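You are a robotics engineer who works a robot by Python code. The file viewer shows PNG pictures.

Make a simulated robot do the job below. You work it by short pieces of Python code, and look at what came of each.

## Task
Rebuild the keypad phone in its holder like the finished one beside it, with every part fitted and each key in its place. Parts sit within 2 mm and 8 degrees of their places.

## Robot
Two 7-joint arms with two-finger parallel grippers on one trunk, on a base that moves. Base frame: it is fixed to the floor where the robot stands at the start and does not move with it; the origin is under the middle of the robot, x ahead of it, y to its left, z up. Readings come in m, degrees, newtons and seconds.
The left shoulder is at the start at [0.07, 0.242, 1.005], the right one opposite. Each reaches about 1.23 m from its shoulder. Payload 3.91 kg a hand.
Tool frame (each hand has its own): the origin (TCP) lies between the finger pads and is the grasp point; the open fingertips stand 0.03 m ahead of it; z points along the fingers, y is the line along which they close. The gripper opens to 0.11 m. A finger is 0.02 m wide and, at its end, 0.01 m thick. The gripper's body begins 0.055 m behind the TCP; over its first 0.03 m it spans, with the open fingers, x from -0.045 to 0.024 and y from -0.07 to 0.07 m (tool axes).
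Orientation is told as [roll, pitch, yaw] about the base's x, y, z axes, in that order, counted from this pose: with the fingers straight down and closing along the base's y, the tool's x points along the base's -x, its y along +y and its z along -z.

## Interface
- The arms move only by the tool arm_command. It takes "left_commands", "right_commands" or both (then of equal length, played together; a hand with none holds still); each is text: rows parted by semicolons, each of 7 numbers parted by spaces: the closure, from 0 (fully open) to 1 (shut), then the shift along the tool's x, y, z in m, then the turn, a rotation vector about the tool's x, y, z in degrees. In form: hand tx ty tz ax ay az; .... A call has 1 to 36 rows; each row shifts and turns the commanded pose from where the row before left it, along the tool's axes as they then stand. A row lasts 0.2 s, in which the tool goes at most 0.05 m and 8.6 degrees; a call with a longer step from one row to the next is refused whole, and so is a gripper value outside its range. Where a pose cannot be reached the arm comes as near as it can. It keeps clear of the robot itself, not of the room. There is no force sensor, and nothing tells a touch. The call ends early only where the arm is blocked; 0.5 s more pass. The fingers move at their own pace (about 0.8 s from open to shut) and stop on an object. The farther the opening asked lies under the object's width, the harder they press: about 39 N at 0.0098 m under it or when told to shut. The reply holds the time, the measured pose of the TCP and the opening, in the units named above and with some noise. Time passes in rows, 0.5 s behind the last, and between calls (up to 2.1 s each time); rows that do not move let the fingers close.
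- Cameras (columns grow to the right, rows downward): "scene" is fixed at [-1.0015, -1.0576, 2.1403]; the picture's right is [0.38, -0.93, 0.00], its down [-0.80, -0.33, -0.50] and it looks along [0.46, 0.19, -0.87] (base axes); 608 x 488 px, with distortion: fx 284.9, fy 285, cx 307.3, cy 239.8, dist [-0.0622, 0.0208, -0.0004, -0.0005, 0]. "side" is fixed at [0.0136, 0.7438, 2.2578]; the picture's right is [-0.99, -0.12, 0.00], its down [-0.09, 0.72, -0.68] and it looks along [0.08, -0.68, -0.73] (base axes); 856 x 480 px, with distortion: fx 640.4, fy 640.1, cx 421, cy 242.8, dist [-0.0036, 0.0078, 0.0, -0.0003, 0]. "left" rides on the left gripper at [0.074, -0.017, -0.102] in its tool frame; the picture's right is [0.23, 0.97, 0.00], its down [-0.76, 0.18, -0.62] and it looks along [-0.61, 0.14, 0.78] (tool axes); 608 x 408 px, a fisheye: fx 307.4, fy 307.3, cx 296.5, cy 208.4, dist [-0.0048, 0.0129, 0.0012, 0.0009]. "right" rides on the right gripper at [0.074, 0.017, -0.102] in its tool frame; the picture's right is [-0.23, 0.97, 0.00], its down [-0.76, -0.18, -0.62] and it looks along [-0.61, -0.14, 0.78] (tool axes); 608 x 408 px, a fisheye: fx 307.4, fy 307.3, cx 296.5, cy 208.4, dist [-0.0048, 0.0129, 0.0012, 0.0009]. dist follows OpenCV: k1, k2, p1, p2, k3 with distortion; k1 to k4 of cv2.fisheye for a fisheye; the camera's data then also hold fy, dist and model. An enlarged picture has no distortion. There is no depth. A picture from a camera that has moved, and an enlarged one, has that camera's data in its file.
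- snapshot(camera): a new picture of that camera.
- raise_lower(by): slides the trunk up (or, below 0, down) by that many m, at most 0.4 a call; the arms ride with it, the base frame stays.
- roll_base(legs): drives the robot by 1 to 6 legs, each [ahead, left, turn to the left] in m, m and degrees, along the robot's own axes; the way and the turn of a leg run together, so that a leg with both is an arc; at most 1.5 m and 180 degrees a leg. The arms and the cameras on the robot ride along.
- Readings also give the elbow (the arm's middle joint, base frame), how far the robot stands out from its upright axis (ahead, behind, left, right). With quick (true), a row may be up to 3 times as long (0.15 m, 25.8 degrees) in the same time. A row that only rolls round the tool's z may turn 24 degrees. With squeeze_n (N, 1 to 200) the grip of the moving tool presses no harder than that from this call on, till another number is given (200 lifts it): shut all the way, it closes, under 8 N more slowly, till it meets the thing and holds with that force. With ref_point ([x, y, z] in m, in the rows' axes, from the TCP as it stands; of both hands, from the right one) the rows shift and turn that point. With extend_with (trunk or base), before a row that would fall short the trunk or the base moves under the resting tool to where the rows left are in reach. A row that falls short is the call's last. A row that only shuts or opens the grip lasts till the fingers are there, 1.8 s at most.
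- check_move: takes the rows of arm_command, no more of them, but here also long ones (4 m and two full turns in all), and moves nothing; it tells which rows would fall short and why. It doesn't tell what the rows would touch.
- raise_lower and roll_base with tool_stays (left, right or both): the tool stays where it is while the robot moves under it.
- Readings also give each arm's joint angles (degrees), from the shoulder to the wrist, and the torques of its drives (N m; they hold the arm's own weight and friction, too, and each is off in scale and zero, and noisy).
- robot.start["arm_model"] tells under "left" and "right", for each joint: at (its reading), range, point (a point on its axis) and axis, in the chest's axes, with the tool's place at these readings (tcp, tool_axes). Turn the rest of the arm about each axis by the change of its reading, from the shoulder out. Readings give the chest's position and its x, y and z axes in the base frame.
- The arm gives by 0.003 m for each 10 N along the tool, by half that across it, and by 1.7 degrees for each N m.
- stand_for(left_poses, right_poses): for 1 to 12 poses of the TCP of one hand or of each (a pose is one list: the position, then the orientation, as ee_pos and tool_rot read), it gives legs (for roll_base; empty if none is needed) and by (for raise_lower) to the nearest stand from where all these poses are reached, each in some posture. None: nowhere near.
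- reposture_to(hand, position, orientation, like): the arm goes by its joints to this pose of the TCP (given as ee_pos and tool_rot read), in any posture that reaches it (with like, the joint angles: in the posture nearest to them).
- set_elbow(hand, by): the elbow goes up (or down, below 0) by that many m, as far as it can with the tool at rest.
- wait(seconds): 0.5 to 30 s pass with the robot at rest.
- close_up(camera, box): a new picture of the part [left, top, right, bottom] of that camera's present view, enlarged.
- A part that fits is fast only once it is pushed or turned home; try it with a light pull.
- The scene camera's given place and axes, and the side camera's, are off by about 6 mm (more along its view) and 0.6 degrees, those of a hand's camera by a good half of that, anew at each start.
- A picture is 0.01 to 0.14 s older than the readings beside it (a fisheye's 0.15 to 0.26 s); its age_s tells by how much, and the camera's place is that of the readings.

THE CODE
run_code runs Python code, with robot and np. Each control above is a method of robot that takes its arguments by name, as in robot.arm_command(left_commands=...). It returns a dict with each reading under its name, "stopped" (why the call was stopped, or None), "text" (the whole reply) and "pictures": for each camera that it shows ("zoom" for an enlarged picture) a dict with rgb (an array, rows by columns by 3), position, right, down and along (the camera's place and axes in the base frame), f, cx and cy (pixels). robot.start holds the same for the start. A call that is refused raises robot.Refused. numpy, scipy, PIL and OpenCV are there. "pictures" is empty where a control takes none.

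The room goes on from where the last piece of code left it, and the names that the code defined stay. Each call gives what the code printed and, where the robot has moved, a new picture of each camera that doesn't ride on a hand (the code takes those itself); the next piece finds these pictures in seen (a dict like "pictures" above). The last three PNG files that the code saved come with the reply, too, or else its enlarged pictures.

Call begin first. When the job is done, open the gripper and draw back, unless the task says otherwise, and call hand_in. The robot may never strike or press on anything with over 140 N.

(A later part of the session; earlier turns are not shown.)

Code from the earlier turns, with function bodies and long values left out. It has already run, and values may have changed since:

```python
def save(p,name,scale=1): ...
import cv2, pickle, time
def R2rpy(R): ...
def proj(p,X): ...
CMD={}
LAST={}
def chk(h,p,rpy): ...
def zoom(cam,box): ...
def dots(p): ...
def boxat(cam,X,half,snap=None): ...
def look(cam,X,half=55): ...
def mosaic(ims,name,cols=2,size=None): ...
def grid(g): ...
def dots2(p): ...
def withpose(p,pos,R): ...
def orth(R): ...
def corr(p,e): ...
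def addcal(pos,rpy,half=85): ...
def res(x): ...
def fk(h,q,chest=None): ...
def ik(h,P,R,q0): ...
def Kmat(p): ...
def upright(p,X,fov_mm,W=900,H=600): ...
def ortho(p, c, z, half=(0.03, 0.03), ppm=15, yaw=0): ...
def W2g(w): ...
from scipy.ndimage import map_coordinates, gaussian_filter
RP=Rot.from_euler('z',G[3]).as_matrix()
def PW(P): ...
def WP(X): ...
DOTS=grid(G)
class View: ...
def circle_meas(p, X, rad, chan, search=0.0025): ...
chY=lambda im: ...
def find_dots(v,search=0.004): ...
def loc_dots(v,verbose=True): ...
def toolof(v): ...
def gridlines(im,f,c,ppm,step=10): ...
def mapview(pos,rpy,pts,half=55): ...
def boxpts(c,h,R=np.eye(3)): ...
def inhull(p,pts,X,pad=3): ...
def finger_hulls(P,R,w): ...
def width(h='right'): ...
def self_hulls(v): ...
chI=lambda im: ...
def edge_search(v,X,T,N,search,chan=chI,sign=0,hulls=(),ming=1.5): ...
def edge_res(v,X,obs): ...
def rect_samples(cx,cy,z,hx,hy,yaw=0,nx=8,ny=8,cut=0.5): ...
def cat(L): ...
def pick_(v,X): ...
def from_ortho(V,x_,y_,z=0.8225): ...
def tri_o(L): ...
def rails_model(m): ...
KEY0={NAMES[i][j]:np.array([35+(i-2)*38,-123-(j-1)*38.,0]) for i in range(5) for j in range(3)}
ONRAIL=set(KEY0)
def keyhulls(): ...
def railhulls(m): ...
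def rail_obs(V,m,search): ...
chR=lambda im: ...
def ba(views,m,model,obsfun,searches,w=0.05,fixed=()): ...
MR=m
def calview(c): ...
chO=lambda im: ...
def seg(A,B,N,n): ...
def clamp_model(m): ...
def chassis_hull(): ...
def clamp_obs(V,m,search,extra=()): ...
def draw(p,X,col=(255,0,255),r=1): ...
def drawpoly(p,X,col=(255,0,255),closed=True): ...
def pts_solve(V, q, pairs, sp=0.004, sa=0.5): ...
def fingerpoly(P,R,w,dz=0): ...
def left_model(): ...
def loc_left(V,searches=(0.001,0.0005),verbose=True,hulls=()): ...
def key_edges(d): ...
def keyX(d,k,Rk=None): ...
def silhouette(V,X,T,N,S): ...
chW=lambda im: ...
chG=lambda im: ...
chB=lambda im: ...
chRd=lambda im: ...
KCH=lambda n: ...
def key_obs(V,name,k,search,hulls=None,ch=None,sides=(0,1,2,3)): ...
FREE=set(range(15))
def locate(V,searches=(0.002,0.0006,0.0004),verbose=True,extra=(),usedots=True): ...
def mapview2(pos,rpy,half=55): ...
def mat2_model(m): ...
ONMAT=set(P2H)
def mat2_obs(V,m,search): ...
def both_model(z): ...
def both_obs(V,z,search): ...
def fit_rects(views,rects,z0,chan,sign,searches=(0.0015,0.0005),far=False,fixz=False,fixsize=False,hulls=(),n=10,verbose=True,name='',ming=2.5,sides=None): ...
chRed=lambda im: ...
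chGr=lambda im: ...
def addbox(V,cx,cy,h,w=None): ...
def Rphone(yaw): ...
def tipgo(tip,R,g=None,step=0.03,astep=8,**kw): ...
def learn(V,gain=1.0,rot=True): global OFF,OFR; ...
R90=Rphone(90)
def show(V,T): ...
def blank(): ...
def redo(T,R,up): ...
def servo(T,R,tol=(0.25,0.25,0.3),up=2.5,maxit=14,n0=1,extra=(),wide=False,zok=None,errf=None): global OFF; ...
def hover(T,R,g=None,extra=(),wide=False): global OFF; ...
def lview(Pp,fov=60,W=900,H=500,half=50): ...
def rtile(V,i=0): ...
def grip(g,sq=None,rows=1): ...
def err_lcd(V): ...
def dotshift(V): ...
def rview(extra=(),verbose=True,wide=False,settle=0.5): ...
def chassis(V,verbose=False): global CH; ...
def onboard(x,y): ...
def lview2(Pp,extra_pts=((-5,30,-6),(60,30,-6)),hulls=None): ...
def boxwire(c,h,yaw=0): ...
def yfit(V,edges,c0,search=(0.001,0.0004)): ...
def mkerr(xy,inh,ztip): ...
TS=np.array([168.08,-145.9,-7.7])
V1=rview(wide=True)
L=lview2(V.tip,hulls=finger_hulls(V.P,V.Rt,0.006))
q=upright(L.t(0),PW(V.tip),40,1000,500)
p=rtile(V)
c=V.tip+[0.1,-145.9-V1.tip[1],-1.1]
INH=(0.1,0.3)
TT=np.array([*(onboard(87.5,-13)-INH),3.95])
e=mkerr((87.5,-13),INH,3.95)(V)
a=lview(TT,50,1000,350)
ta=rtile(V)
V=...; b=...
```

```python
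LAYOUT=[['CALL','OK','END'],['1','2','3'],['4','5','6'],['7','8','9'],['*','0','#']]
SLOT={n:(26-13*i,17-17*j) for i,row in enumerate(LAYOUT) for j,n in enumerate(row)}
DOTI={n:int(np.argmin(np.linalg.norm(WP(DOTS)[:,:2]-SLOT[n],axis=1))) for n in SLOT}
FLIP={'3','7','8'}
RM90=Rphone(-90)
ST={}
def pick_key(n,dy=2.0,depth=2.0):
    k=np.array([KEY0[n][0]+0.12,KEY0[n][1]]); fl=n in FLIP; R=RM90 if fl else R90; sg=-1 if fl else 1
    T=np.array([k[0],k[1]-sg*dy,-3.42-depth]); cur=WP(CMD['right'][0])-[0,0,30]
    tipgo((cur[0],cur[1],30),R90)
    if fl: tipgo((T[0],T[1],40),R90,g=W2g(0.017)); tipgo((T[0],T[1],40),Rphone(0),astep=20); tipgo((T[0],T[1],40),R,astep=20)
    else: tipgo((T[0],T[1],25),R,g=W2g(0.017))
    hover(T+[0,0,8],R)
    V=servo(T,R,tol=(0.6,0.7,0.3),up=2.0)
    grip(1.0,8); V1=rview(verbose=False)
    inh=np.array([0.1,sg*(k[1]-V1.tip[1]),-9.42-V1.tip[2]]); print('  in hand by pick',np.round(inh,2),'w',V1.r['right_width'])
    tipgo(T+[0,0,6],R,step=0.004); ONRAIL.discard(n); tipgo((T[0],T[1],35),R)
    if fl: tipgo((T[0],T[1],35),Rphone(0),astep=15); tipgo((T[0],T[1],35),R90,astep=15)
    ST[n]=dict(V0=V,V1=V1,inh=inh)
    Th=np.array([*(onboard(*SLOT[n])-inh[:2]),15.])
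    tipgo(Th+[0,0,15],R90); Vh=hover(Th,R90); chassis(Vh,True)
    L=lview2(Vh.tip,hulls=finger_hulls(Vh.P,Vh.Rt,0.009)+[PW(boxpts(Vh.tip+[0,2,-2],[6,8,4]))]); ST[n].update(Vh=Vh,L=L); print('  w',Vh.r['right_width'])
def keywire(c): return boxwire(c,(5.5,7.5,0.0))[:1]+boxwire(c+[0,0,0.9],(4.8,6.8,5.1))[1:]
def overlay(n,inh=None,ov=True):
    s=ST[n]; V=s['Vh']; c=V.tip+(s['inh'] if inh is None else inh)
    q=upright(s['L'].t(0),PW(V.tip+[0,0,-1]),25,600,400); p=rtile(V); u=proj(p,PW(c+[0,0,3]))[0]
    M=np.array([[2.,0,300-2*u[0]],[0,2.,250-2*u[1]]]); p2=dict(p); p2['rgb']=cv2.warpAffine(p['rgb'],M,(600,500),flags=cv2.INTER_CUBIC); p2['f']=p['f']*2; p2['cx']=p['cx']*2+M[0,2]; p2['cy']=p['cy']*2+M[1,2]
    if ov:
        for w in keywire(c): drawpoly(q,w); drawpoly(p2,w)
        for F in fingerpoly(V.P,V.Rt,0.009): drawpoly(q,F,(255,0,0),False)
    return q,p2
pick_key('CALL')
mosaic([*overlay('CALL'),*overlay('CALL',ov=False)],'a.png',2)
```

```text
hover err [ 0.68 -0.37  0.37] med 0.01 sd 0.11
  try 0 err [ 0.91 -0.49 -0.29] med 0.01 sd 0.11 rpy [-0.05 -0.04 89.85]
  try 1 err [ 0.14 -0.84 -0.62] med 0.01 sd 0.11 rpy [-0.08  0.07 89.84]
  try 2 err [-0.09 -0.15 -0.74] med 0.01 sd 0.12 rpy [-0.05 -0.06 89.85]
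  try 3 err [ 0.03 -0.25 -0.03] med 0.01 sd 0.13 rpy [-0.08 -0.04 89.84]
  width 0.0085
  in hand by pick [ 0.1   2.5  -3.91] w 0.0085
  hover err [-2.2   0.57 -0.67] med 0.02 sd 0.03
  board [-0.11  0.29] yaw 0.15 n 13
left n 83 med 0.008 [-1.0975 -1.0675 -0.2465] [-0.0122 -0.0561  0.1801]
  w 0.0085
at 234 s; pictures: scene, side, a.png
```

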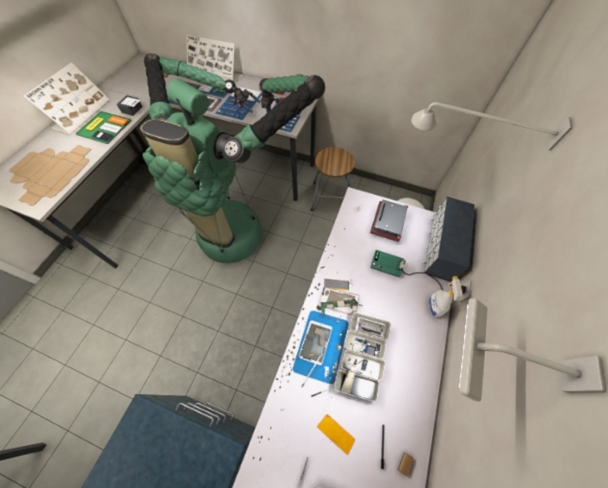

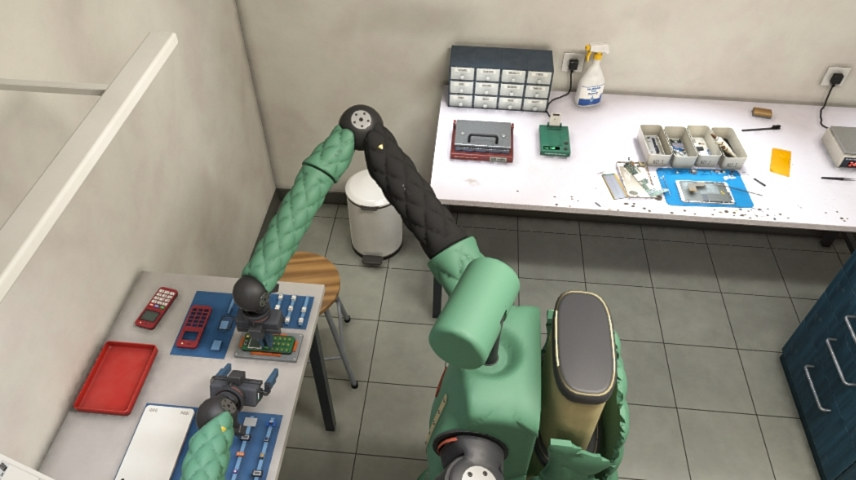

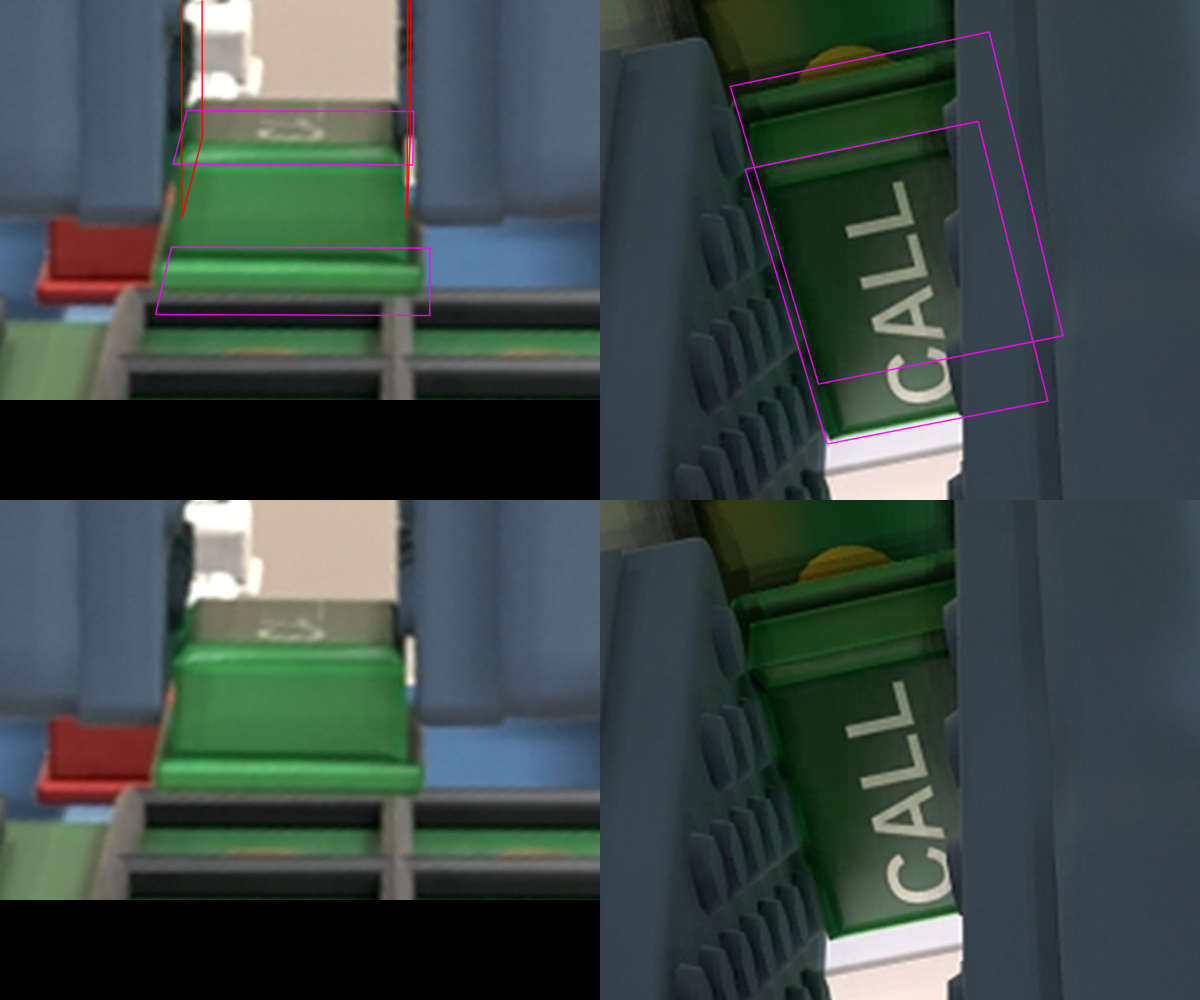

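```python
s=ST['CALL']; ims=[]
for V in(s['V0'],s['V1']):
    p=rtile(V); print(V.tip,V.sd,V.v[:3]*1000,np.degrees(V.v[3:]),R2rpy(RP.T@V.Rt))
    for w in keywire(np.r_[KEY0['CALL'][0]+0.12,KEY0['CALL'][1],-9.42]): drawpoly(p,w)
    X=rails_model(MR)[0]; X=X[((X-p['position'])@p['along'])>0.02]; draw(p,X,(255,255,0))
    ims.append(p)
mosaic(ims,'a.png',2); V=s['V0']; mosaic([V.t(1),V.t(2),V.t(3)],'b.png',3,400)
```

```text
[ -40.8469 -163.2513   -5.4511] [0.0225 0.0603 0.1253] [ 0.9876 -0.2135 -1.7996] [ 0.2305 -0.027   0.0971] [-0.0806 -0.0396 89.8407]
[ -40.8408 -163.4997   -5.5073] [0.0232 0.0532 0.1062] [ 1.5557 -1.1181 -0.0903] [ 0.3472 -0.0319 -0.0337] [ 0.0997 -0.4198 89.8477]
at 234 s; pictures: a.png, b.png
```

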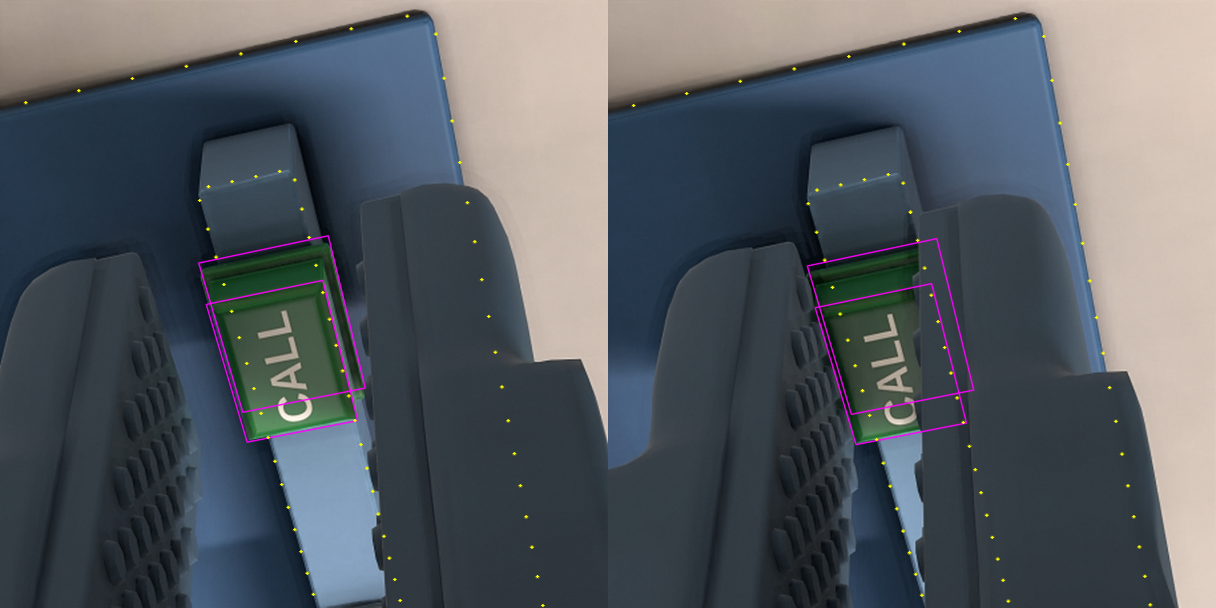

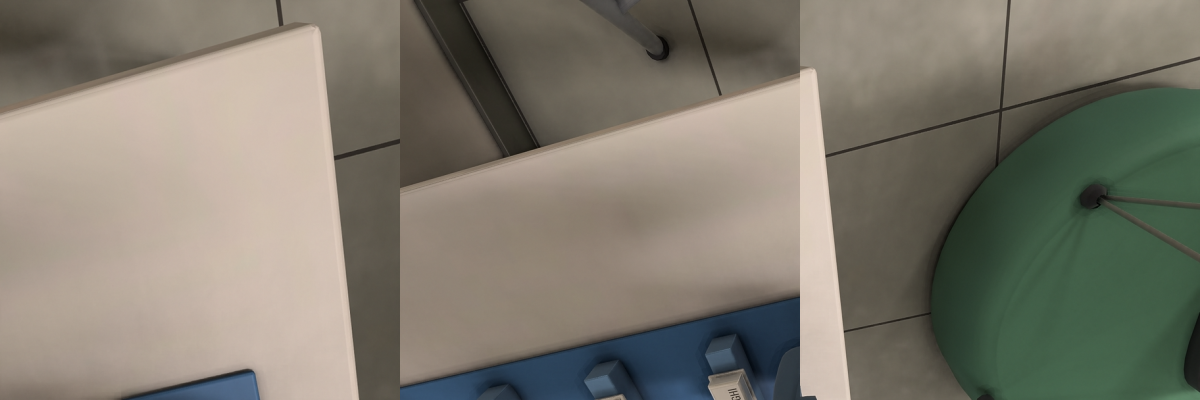

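```python
def rview(extra=(),verbose=True,wide=False,settle=0.5):
    V=View('right',settle); P,R=toolof(V); tp=WP(P)
    addbox(V,298,160,50)
    if tp[1]>-60 and tp[0]<120: addbox(V,298,62,60); addbox(V,180,100,80); addbox(V,416,90,80)
    else: addbox(V,175,185,85); addbox(V,425,160,85); addbox(V,298,70,70)
    if wide or tp[1]<-60: addbox(V,304,140,140,230)
    locate(V,verbose=verbose,extra=extra,usedots=False); return V
def zfit(L,c,dy,dz,x0,x1,ch,sg,search=(0.0015,0.0005)):
    d=0
    for s_ in search:
        X,T,N=seg(c+[x0,dy,dz+d],c+[x1,dy,dz+d],(0,0,-1),9); o=edge_search(L,X,T,N,s_,ch,sg,(),ming=1.5)
        if len(o)<4: return np.nan
        r0=edge_res(L,X,o); r1=edge_res(L,X+[0,0,0.0001],o); d+=np.median(-r0/((r1-r0)/0.1))
    return d
chMx=lambda im: np.log(im.max(-1)+10)*100
KH=5.85
def inhand(n,move=True):
    s=ST[n]; inh=s['inh'].copy()
    if move:
        tipgo((19,58,22),R90); tipgo((19,58,6.2-inh[2]),R90)
        V=rview(verbose=False); L=lview2(V.tip,extra_pts=((-25,30,-6),(65,30,-6)),hulls=finger_hulls(V.P,V.Rt,0.009)+[PW(boxpts(V.tip+[0,2,-2],[6,8,4]))]); s.update(Vh=V,L=L)
    V=s['Vh'];L=s['L']
    for it in range(2):
        dz=zfit(L,V.tip+inh,7.15,0.0,-4,4,chMx,-1); inh[2]+=dz
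        ch={'CALL':chG,'OK':chB,'END':chRd}.get(n,chI)
        dy=yfit(V,[(-7.25,0,-1.5,4,-1,ch,0),(6.6,KH,1,3.8,1,ch,0)],V.tip+inh,search=(0.0009,0.0004)); inh[1]+=np.nanmean(dy)
    print('  in hand',np.round(inh,2),'by pick',np.round(s['inh'],2),'edges',np.round(dy,2),'w',V.r['right_width']); s['inh2']=inh; return inh
inh=inhand('CALL')
mosaic([*overlay('CALL',inh)],'a.png',2)
```

```text
left n 88 med 0.015 [-1.2451 -1.1888 -0.3186] [-0.038  -0.0788  0.1796]
  in hand [ 0.1   2.22 -3.11] by pick [ 0.1   2.5  -3.91] edges [ 0.27 -0.17] w 0.0085
at 236 s; pictures: scene, side, a.png
```

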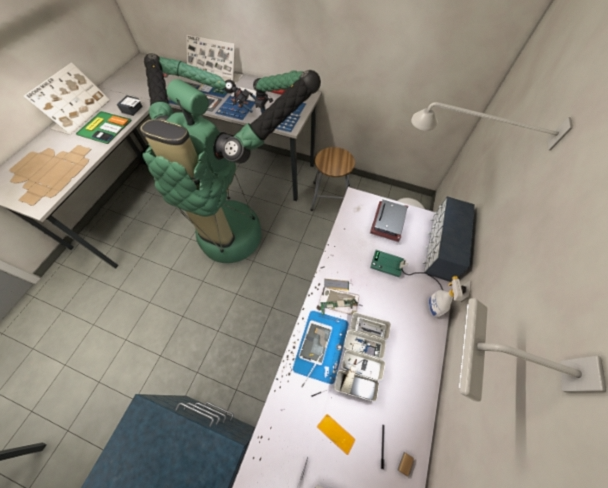

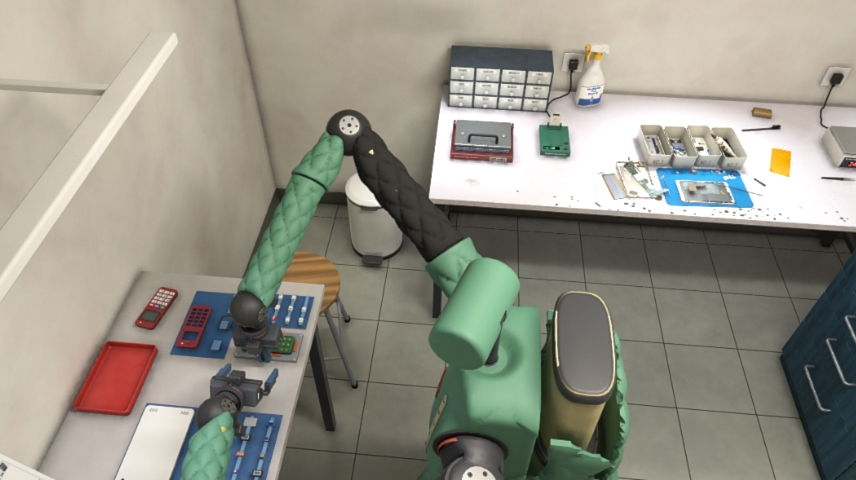

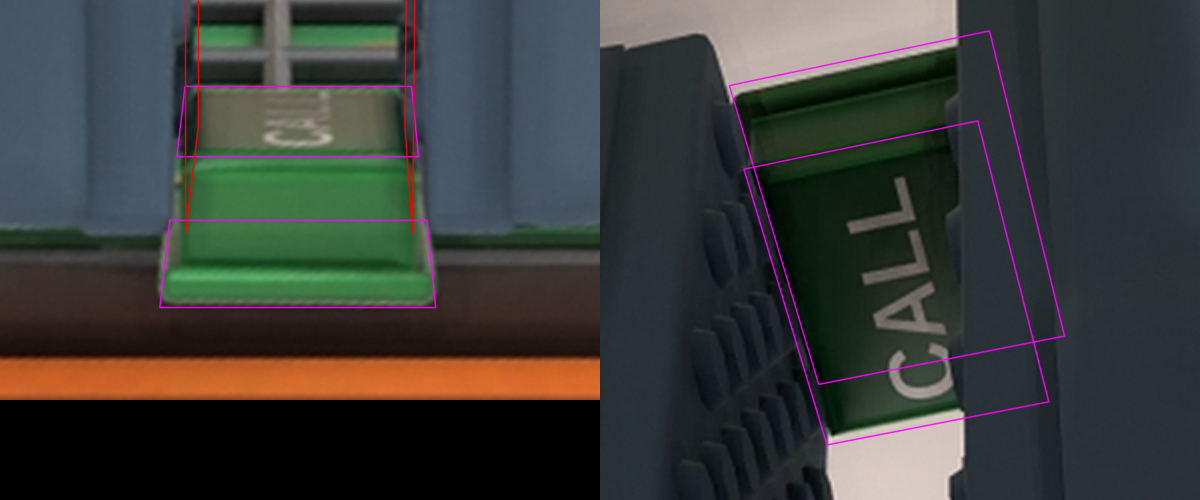

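```python
PLACED=[]
def kcheck(V,n):
    t=onboard(*SLOT[n]); c=np.r_[t,-0.15]; p=rtile(V,V.best(PW(boxpts(c+[0,0,3],[7,9,3])),2) or 0)
    return p,c
def crop(p,X,s=2.,W=400,H=400):
    u=proj(p,X)[0]; M=np.array([[s,0,W/2-s*u[0]],[0,s,H/2-s*u[1]]]); q=dict(p); q['rgb']=cv2.warpAffine(p['rgb'],M,(W,H),flags=cv2.INTER_CUBIC); q['f']=p['f']*s; q['cx']=p['cx']*s+M[0,2]; q['cy']=p['cy']*s+M[1,2]; return q
def place_key(n,zb=1.1,tol=0.28):
    inh=ST[n]['inh2']; x_,y_=SLOT[n]
    blocked=any(abs(SLOT[m][0]-x_)==13 and abs(SLOT[m][1]-y_)<=17 for m in PLACED)
    zt=6.45 if blocked else max(zb-inh[2],4.0)
    zu=max(2.6-inh[2],zt)
    T=np.array([*(onboard(x_,y_)-inh[:2]),zt]); print('  place',n,'blocked',blocked,'tip z %.2f key base %.2f'%(zt,zt+inh[2]))
    cur=WP(CMD['right'][0])-[0,0,30]
    tipgo((cur[0],cur[1],20),R90); tipgo((T[0],T[1],20),R90); hover(np.r_[T[:2],zu+3],R90)
    if zu>zt+0.3: V=servo(np.r_[T[:2],zu],R90,tol=(0.4,0.4,0.5),errf=mkerr((x_,y_),inh,zu),up=2.0)
    tl=(0.2,0.2,0.3) if blocked else (tol,tol,0.4)
    V=servo(T,R90,tol=tl,errf=mkerr((x_,y_),inh,zt),up=2.2,maxit=20,n0=2); e=mkerr((x_,y_),inh,zt)(V); ST[n]['Vp']=V
    if (np.abs(e)>np.array(tl)+0.02).any(): print('NOT released'); return False
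    grip(W2g(0.0135)); tipgo(T+[0,0,6],R90,step=0.004); PLACED.append(n); FREE.discard(DOTI[n])
    tipgo(T+[0,7,14],R90,g=W2g(0.024)); V=rview(verbose=False); chassis(V,True); ST[n]['Va']=V
    c=np.r_[onboard(x_,y_),-0.15]; L=lview2(c+[0,0,3],hulls=finger_hulls(V.P,V.Rt,0.024)+[PW(boxpts([0,0,3],[34,26,3.5]))]); ST[n]['La']=L
    return True
def after(n):
    s=ST[n]; c=np.r_[onboard(*SLOT[n]),-0.15]
    q=upright(s['La'].t(0),PW(c+[0,0,3]),40,600,300); p=crop(rtile(s['Va']),PW(c+[0,0,3]),1.4,400,300)
    drawpoly(q,keywire(c)[1]); drawpoly(p,keywire(c)[1]); return np.hstack([q['rgb'],p['rgb']])
if place_key('CALL'): mosaic([after('CALL')],'a.png',1)
```

```text
place CALL blocked False tip z 4.21 key base 1.10
  hover err [-0.2  -0.01  0.6 ] med 0.02 sd 0.04
  try 0 err [-0.42  0.04  0.41] med 0.02 sd 0.05 rpy [-0.17 -0.06 89.87]
  try 1 err [ 0.19  0.3  -0.21] med 0.02 sd 0.05 rpy [-0.17 -0.07 89.87]
  try 0 err [0.7  0.19 0.38] med 0.02 sd 0.04 rpy [-0.16 -0.06 89.86]
  try 1 err [ 0.27  0.08 -0.41] med 0.02 sd 0.04 rpy [-0.16 -0.07 89.86]
  try 2 err [-0.2  -0.02 -0.04] med 0.02 sd 0.04 rpy [-0.18 -0.05 89.87]
  width 0.0137
  board [-0.07  0.27] yaw 0.14 n 14
left n 74 med 0.006 [-0.584  -1.1563 -0.2659] [-0.0026 -0.027   0.1028]
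at 249 s; pictures: scene, side, a.png
```

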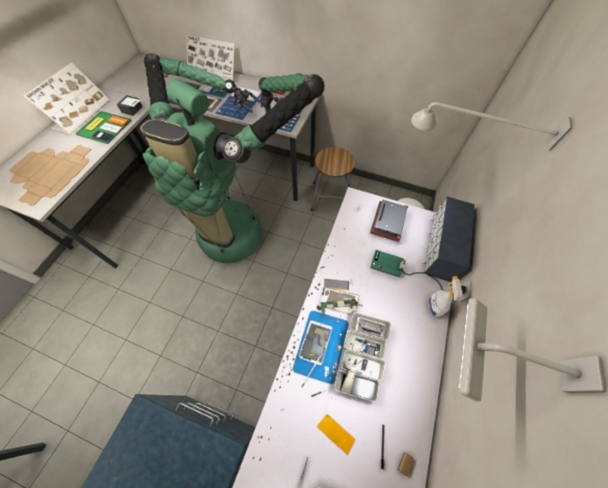

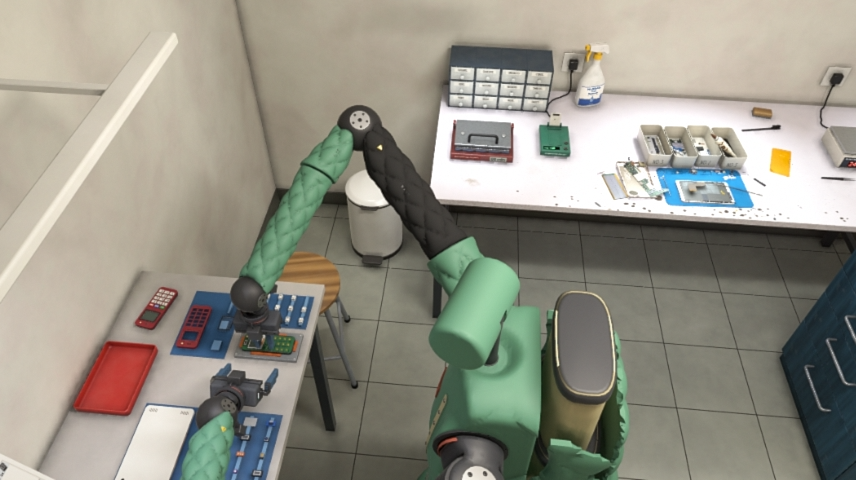

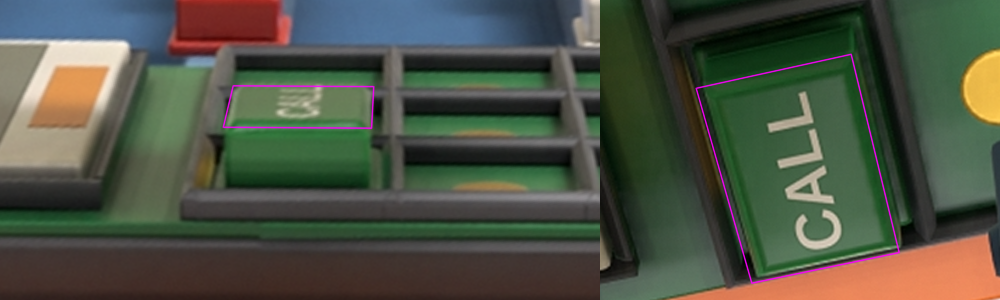

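```python
import io, contextlib
def pick_key(n,dy=2.0,depth=2.1):
    k=np.array([KEY0[n][0]+0.12,KEY0[n][1]]); fl=n in FLIP; R=RM90 if fl else R90; sg=-1 if fl else 1
    T=np.array([k[0],k[1]-sg*dy,-3.42-depth]); cur=WP(CMD['right'][0])-[0,0,30]
    tipgo((cur[0],cur[1],30),R90)
    if fl: tipgo((T[0],T[1],40),R90,g=W2g(0.017)); tipgo((T[0],T[1],40),Rphone(0),astep=20); tipgo((T[0],T[1],40),R,astep=20)
    else: tipgo((T[0],T[1],25),R,g=W2g(0.017))
    hover(T+[0,0,8],R)
    V=servo(T,R,tol=(0.6,0.7,0.3),up=2.0)
    if (np.abs(V.tip-T)>[0.9,1.0,0.6]).any(): raise RuntimeError('not at key')
    grip(1.0,8); V1=rview(verbose=False)
    inh=np.array([0.1,sg*(k[1]-V1.tip[1]),-9.42-V1.tip[2]]); w=V1.r['right_width']
    ST[n]=dict(V0=V,V1=V1,inh=inh)
    if not 0.0075<w<0.0102: raise RuntimeError('odd width %f'%w)
    tipgo(T+[0,0,6],R,step=0.004); ONRAIL.discard(n); tipgo((T[0],T[1],35),R)
    if fl: tipgo((T[0],T[1],35),Rphone(0),astep=15); tipgo((T[0],T[1],35),R90,astep=15)
OUT=[]
def do_key(n,**kw):
    buf=io.StringIO(); ok=False; t=time.time()
    try:
        with contextlib.redirect_stdout(buf):
            pick_key(n,**kw); inh=inhand(n)
            good=np.isfinite(inh).all() and abs(inh[1]-ST[n]['inh'][1])<0.6 and abs(inh[2]-ST[n]['inh'][2])<1.1 and 0.0075<ST[n]['Vh'].r['right_width']<0.0102
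            if good: ok=place_key(n)
    finally:
        lines=buf.getvalue().splitlines()
        if ok:
            tr=[i for i,l in enumerate(lines) if 'try' in l]
            print(n,'tries',len(tr),'%.0fs'%(time.time()-t)); print('\n'.join([l for l in lines if 'in hand' in l or 'place' in l]+[lines[tr[-1]]]+[l for l in lines if 'board' in l]))
        else: print(n,'\n'.join(lines))
    if 'inh2' in ST[n]:
        q,p=overlay(n,np.nan_to_num(ST[n]['inh2'])); a=np.hstack([cv2.resize(q['rgb'],(330,220),interpolation=cv2.INTER_AREA),cv2.resize(p['rgb'],(264,220),interpolation=cv2.INTER_AREA)])
        OUT.append(np.hstack([a,cv2.resize(after(n),(733,220),interpolation=cv2.INTER_AREA)]) if ok else a)
    return ok
def do_keys(L):
    OUT.clear()
    try:
        for n in L:
            if not do_key(n): break
    finally:
        if OUT: mosaic(OUT,'a.png',1)
do_keys(['4','*'])
```

```text
4 tries 9 160s
  in hand [ 0.1   1.88 -2.92] by pick [ 0.1   2.01 -3.74] edges [ 0.22 -0.18] w 0.0084
  place 4 blocked False tip z 4.02 key base 1.10
  try 4 err [0.21 0.01 0.21] med 0.01 sd 0.05 rpy [-0.1  -0.36 89.91]
  board [0.07 0.4 ] yaw 0.02 n 13
* tries 9 159s
  in hand [ 0.1   1.53 -3.72] by pick [ 0.1   1.75 -4.32] edges [ 0.24 -0.16] w 0.0088
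  place * blocked False tip z 4.82 key base 1.10
  try 3 err [-0.2  -0.02 -0.37] med 0.01 sd 0.05 rpy [ 0.11 -0.04 90.16]
  board [-0.07  0.4 ] yaw -0.01 n 12
at 310 s; pictures: scene, side, a.png
```

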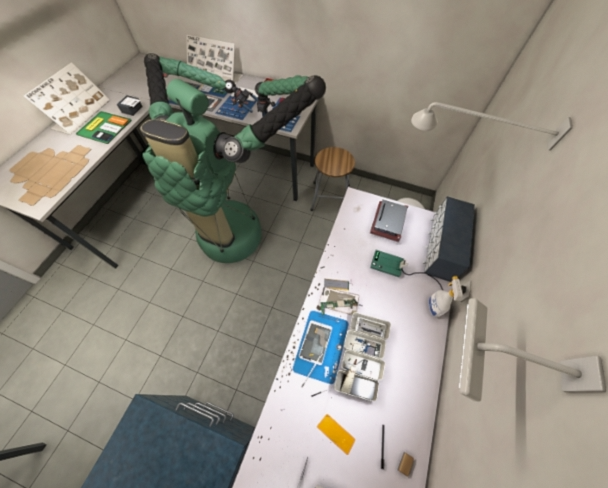

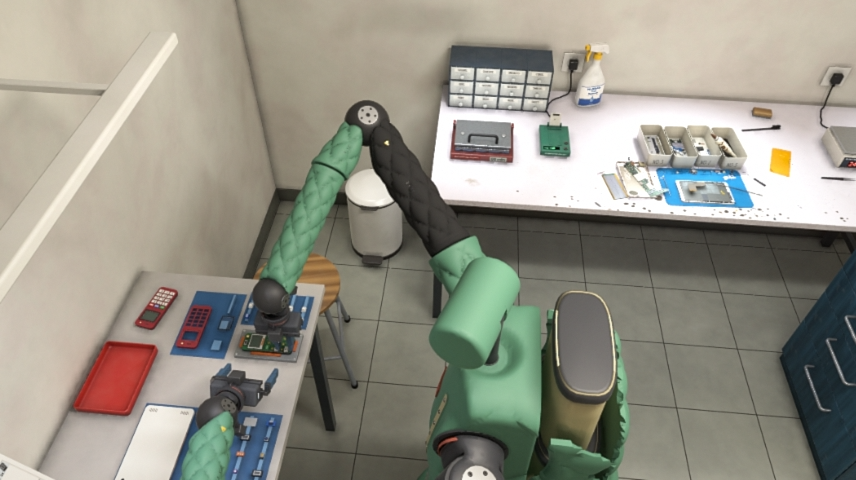

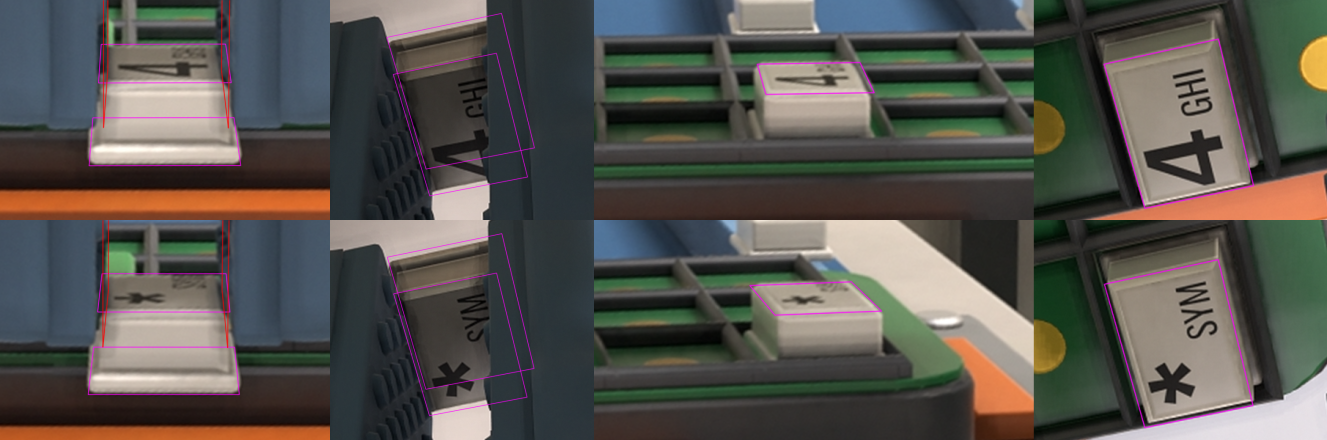

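```python
do_keys(['OK','5','0'])
```

```text
OK tries 7 151s
  in hand [ 0.1   1.61 -3.7 ] by pick [ 0.1   1.72 -4.25] edges [ 0.25 -0.21] w 0.0084
  place OK blocked False tip z 4.80 key base 1.10
  try 3 err [ 0.12 -0.12 -0.24] med 0.02 sd 0.03 rpy [-0.1  -0.37 89.74]
  board [-0.06  0.38] yaw 0.06 n 10
5 tries 7 143s
  in hand [ 0.1   0.92 -4.03] by pick [ 0.1   1.21 -4.36] edges [ 0.72 -0.63] w 0.0084
  place 5 blocked False tip z 5.13 key base 1.10
  try 3 err [-0.05 -0.03  0.4 ] med 0.02 sd 0.05 rpy [-0.01 -0.15 89.79]
  board [-0.18  0.41] yaw 0.03 n 9
0   hover err [0.4  0.79 0.74] med 0.02 sd 0.03
  try 0 err [ 0.47  0.32 -0.27] med 0.02 sd 0.03 rpy [ 0.08 -0.19 89.79]
  width 0.0087
left n 104 med 0.017 [ 0.0159 -1.0614 -0.2274] [-0.0551 -0.0037 -0.1104]
  in hand [ 0.1   2.01 -2.62] by pick [ 0.1   1.87 -3.9 ] edges [ 0.8  -0.85] w 0.0087
at 378 s; pictures: scene, side, a.png
```

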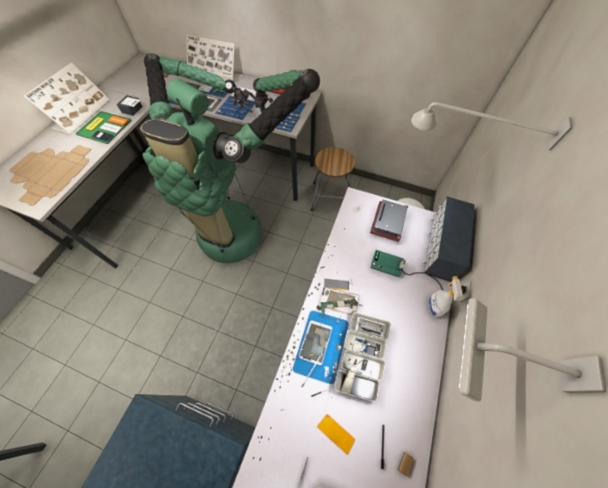

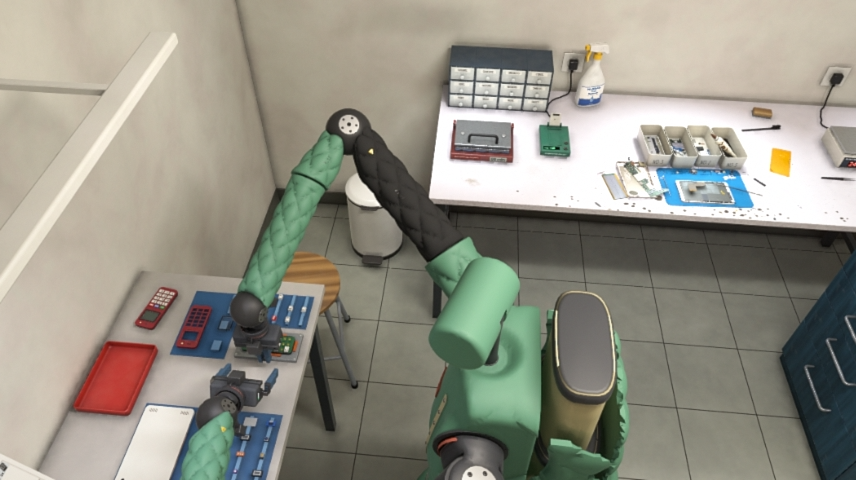

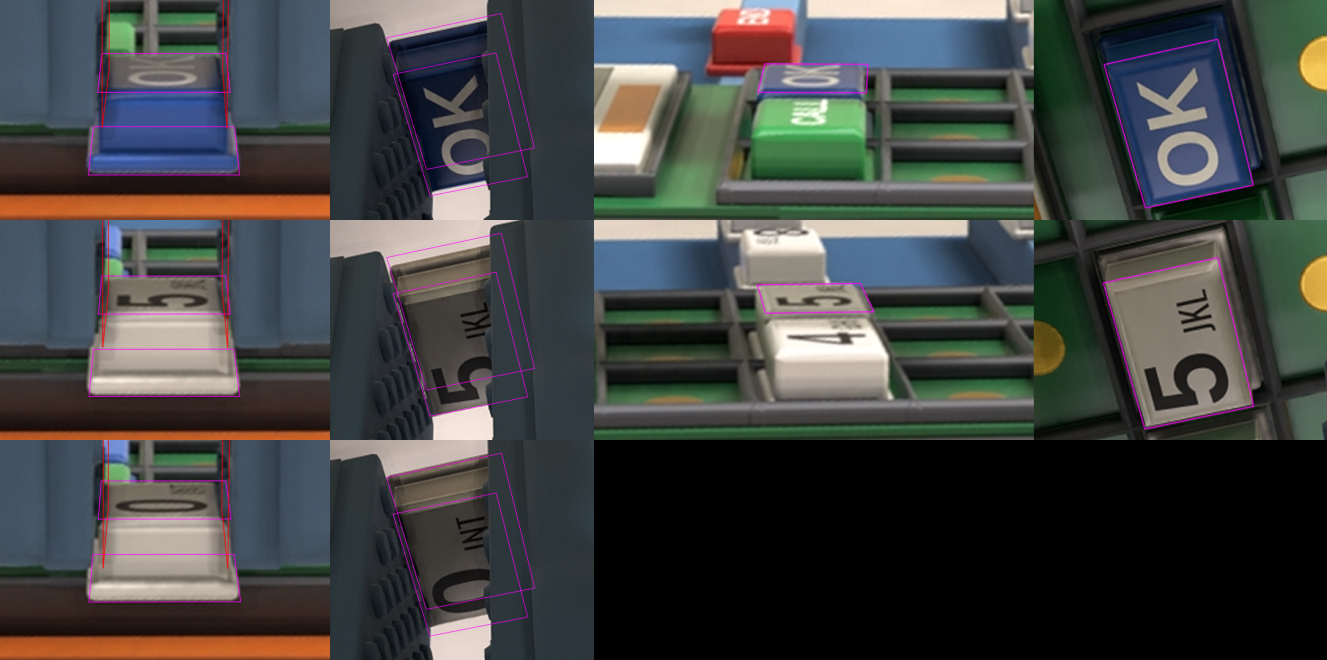

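```python
def outer_edge(V,c,dy,dz,x0,x1,ny,rng=1.8):
    p=V.t(0); im=gaussian_filter(np.log(p['rgb'].astype(float)+8),(0.6,0.6,0)); ss=np.arange(rng,-rng,-0.02); pr=[]
    for x_ in np.linspace(x0,x1,12):
        u=proj(p,PW(c+np.c_[np.full(len(ss),x_),dy+ny*ss,np.full(len(ss),dz)]))
        pr.append([map_coordinates(im[...,k],u[:,::-1].T,order=1) for k in range(3)])
    pr=np.mean(pr,0); g=np.linalg.norm(np.gradient(gaussian_filter(pr,(0,1.5)),axis=1),axis=0)/0.02
    thr=max(0.25*g.max(),0.5)
    for i in range(1,len(g)-1):
        if g[i]>thr and g[i]>=g[i-1] and g[i]>g[i+1]: return ny*ss[i]
    return np.nan
def inhand(n,move=True):
    s=ST[n]; inh=s['inh'].copy()+[0,-0.2,0.65]
    if move:
        tipgo((19,58,22),R90); tipgo((19,58,6.2-inh[2]),R90)
        V=rview(verbose=False); L=lview2(V.tip,extra_pts=((-25,30,-6),(65,30,-6)),hulls=finger_hulls(V.P,V.Rt,0.009)+[PW(boxpts(V.tip+[0,2,-2],[6,8,4]))]); s.update(Vh=V,L=L)
    V=s['Vh'];L=s['L']
    for it in range(2):
        dz=zfit(L,V.tip+inh,7.15,0.0,-4,4,chMx,-1); inh[2]+=dz
        dy=np.array([outer_edge(V,V.tip+inh,-7.05,0,-1.5,3.5,-1),outer_edge(V,V.tip+inh,6.4,KH,1.2,3.6,1)]); inh[1]+=np.mean(dy)
    print('  in hand',np.round(inh,2),'by pick',np.round(s['inh'],2),'edges',np.round(dy,2),'w',V.r['right_width']); s['inh2']=inh; s['dy']=dy; return inh
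for n in ['CALL','4','*','OK','5','0']: print(n,end=''); inhand(n,False)
mosaic([*overlay('0',ST['0']['inh2'])],'a.png',2)
```

```text
CALL  in hand [ 0.1   2.2  -3.11] by pick [ 0.1   2.5  -3.91] edges [0.02 0.02] w 0.0085
4  in hand [ 0.1   1.88 -2.91] by pick [ 0.1   2.01 -3.74] edges [ 0.   -0.02] w 0.0084
*  in hand [ 0.1   1.53 -3.72] by pick [ 0.1   1.75 -4.32] edges [ 0.02 -0.  ] w 0.0088
OK  in hand [ 0.1   1.59 -3.7 ] by pick [ 0.1   1.72 -4.25] edges [ 0.   -0.02] w 0.0084
5  in hand [ 0.1   1.33 -3.9 ] by pick [ 0.1   1.21 -4.36] edges [-0.06 -0.06] w 0.0084
0  in hand [ 0.1   1.47 -2.78] by pick [ 0.1   1.87 -3.9 ] edges [0.04 0.04] w 0.0087
at 378 s; pictures: a.png
```

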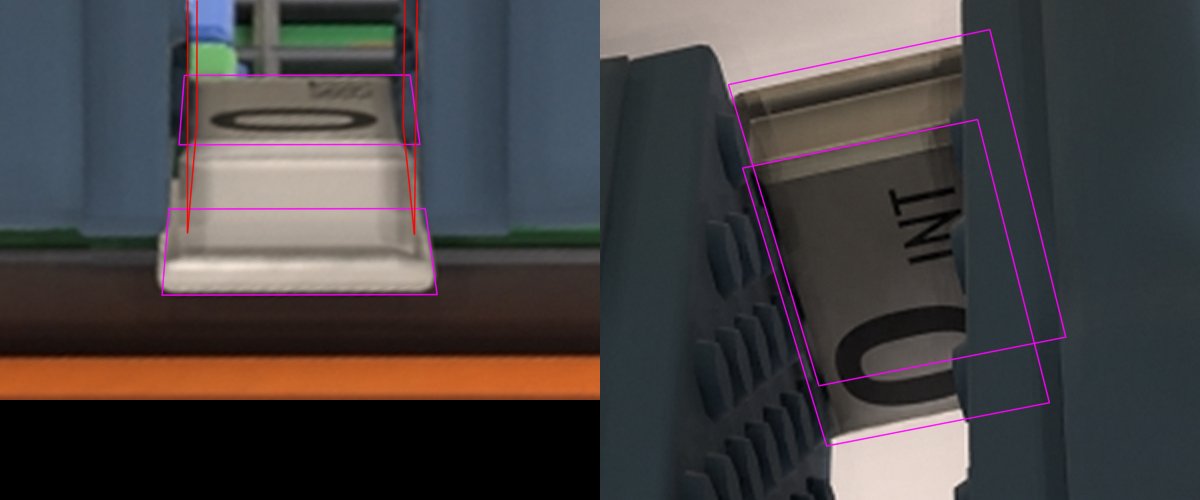

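```python
buf=io.StringIO()
with contextlib.redirect_stdout(buf): ok=place_key('0')
print('\n'.join(buf.getvalue().splitlines()[-5:]))
def do_key(n,**kw):
    buf=io.StringIO(); ok=False; t=time.time()
    try:
        with contextlib.redirect_stdout(buf):
            pick_key(n,**kw); inh=inhand(n)
            good=np.isfinite(inh).all() and abs(inh[1]-ST[n]['inh'][1])<0.9 and abs(inh[2]-ST[n]['inh'][2]-0.6)<1.0 and 0.0075<ST[n]['Vh'].r['right_width']<0.0102 and abs(np.diff(ST[n]['dy'])[0])<0.25
            if good: ok=place_key(n)
    finally:
        lines=buf.getvalue().splitlines()
        if ok:
            tr=[i for i,l in enumerate(lines) if 'try' in l]
            print(n,'tries',len(tr),'%.0fs'%(time.time()-t)); print('\n'.join([l for l in lines if 'in hand' in l or 'place' in l]+[lines[tr[-1]]]+[l for l in lines if 'board' in l]))
        else: print(n,'\n'.join(lines))
    if 'inh2' in ST[n]:
        q,p=overlay(n,np.nan_to_num(ST[n]['inh2'])); a=np.hstack([cv2.resize(q['rgb'],(330,220),interpolation=cv2.INTER_AREA),cv2.resize(p['rgb'],(264,220),interpolation=cv2.INTER_AREA)])
        OUT.append(np.hstack([a,cv2.resize(after(n),(733,220),interpolation=cv2.INTER_AREA)]) if ok else a)
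    return ok
def do_keys(L,**kw):
    OUT.clear()
    try:
        for n in L:
            if not do_key(n,**kw): break
    finally:
        if OUT: mosaic(OUT,'a.png',1)
if ok:
    mosaic([after('0')],'b.png',1)
    do_keys(['END','6','#'],depth=1.8)
```

```text
try 1 err [-0.39 -0.23 -0.16] med 0.02 sd 0.08 rpy [-0.01  0.22 89.82]
  try 2 err [-0.12 -0.09 -0.13] med 0.01 sd 0.07 rpy [-0.    0.21 89.81]
  width 0.0139
  board [-0.13  0.41] yaw -0.00 n 8
left n 87 med 0.009 [-0.3317 -0.9935 -0.4241] [-0.0352 -0.0381  0.0304]
END tries 14 241s
  in hand [ 0.1   1.6  -3.35] by pick [ 0.1   1.71 -3.92] edges [ 0.   -0.04] w 0.0089
  place END blocked False tip z 4.45 key base 1.10
  try 9 err [0.21 0.11 0.09] med 0.03 sd 0.04 rpy [-0.13 -0.08 89.87]
  board [0.34 0.4 ] yaw 0.12 n 5
6 tries 6 141s
  in hand [ 0.1   2.55 -3.58] by pick [ 0.1   2.   -4.53] edges [-0.1  -0.16] w 0.0088
  place 6 blocked False tip z 4.68 key base 1.10
  try 2 err [ 0.22 -0.08 -0.22] med 0.02 sd 0.04 rpy [-0.16 -0.18 89.9 ]
  board [0.35 0.45] yaw 0.04 n 5
# tries 10 187s
  in hand [ 0.1   2.12 -3.76] by pick [ 0.1   1.79 -4.32] edges [-0.08 -0.1 ] w 0.0083
  place # blocked False tip z 4.86 key base 1.10
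  try 1 err [-0.12  0.07 -0.17] med 0.01 sd 0.07 rpy [-0.03  0.05 90.18]
  board [0.17 0.4 ] yaw -0.04 n 4
at 484 s; pictures: scene, side, b.png, a.png
```

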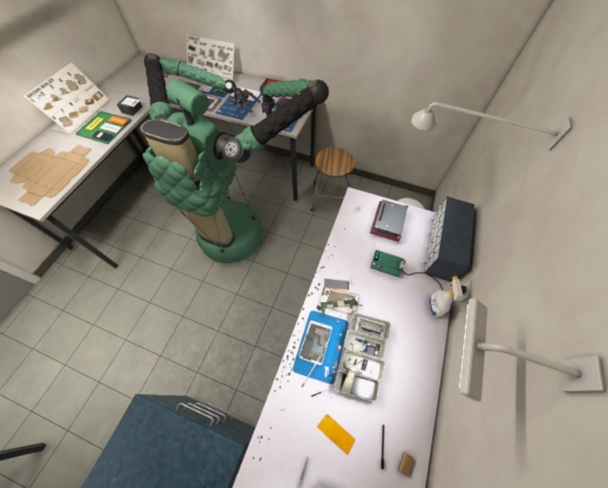

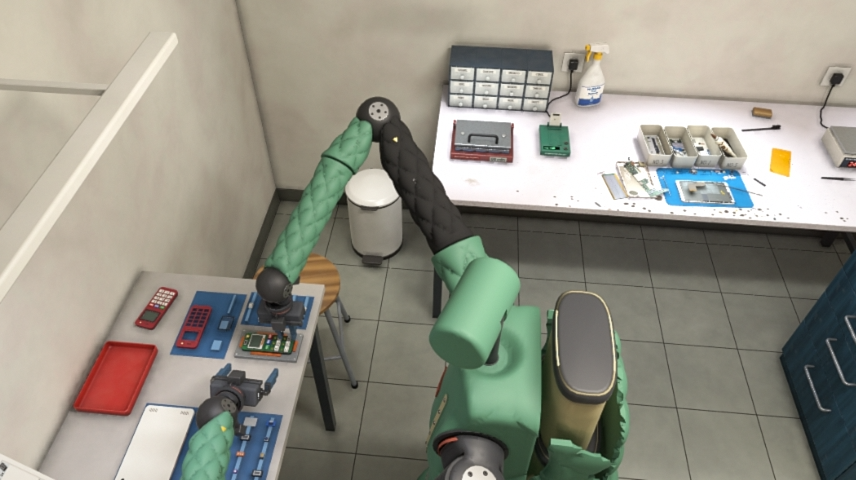

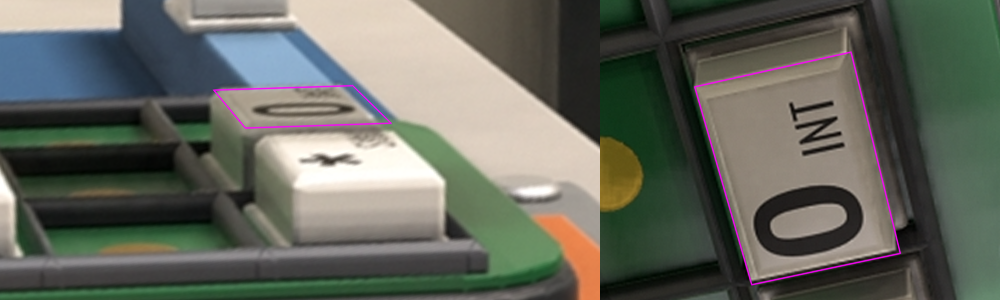

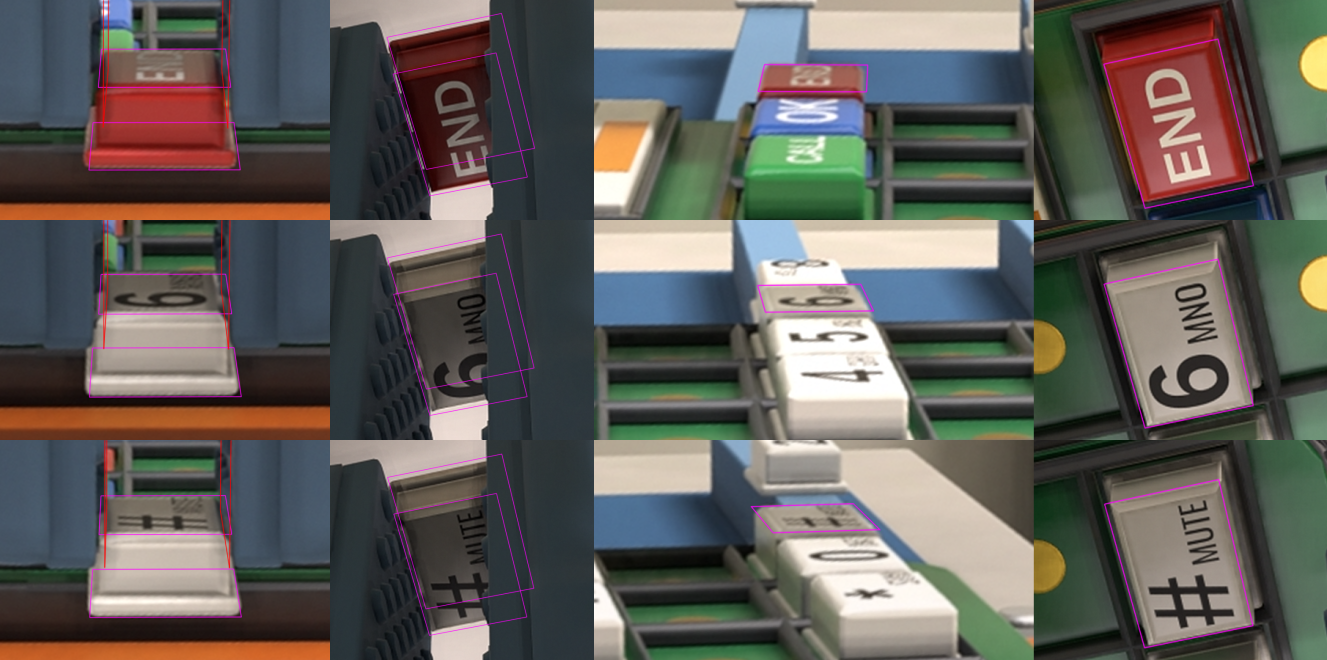

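```python
do_keys(['1'],depth=1.5); print(LAST['right_joint angles'])
```

```text
1   hover err [ 0.79 -0.19 -0.51] med 0.04 sd 0.01
  try 0 err [0.29 0.26 0.07] med 0.03 sd 0.01 rpy [-0.17 -0.25 90.24]
  width 0.0083
left n 109 med 0.026 [-0.8371 -1.1235 -0.3497] [-0.0401 -0.0769  0.0823]
  in hand [ 0.1   1.25 -3.83] by pick [ 0.1   2.38 -4.65] edges [0.14 0.16] w 0.0083
[-50.4, 144.6, 49.7, 123.7, 110.0, -62.1, -20.2]
at 496 s; pictures: scene, side, a.png
```

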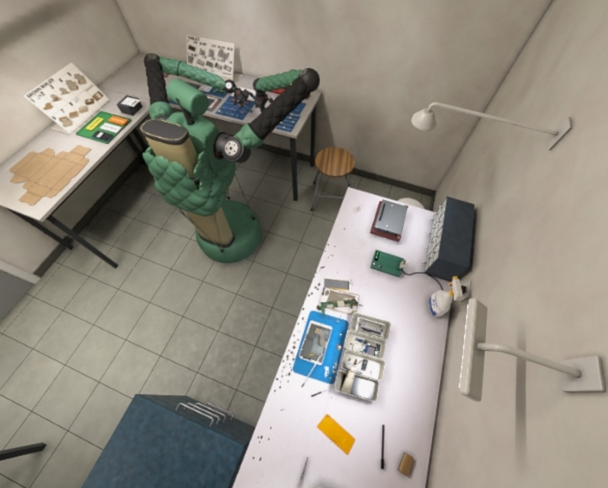

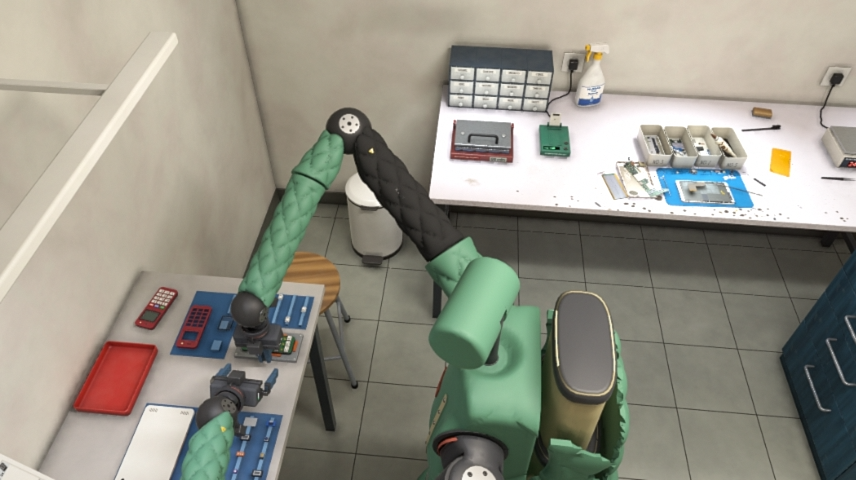

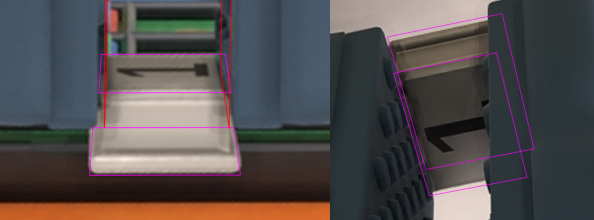

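```python
ST['1']['inh']=ST['1']['inh2']-[0,-0.2,0.65]; inhand('1',False)
q,p=overlay('1',ST['1']['inh2']); 
ok=place_key('1')
mosaic([np.vstack([np.hstack([q['rgb'],p['rgb'][50:450,100:500]]),after('1')])] if ok else [q,p],'a.png',1)
```

```text
in hand [ 0.1   1.23 -3.79] by pick [ 0.1   1.45 -4.48] edges [-0.02 -0.  ] w 0.0083
  place 1 blocked True tip z 6.45 key base 2.66
  hover err [-1.42  0.03 -1.07] med 0.01 sd 0.03
  try 0 err [ 0.05 -0.03  0.29] med 0.01 sd 0.03 rpy [-0.05  0.1  90.21]
  width 0.0136
  board [-0.1   0.29] yaw -0.04 n 5
left n 106 med 0.009 [-0.4844 -1.1078 -0.3553] [-0.0371 -0.023   0.0805]
at 503 s; pictures: scene, side, a.png
```

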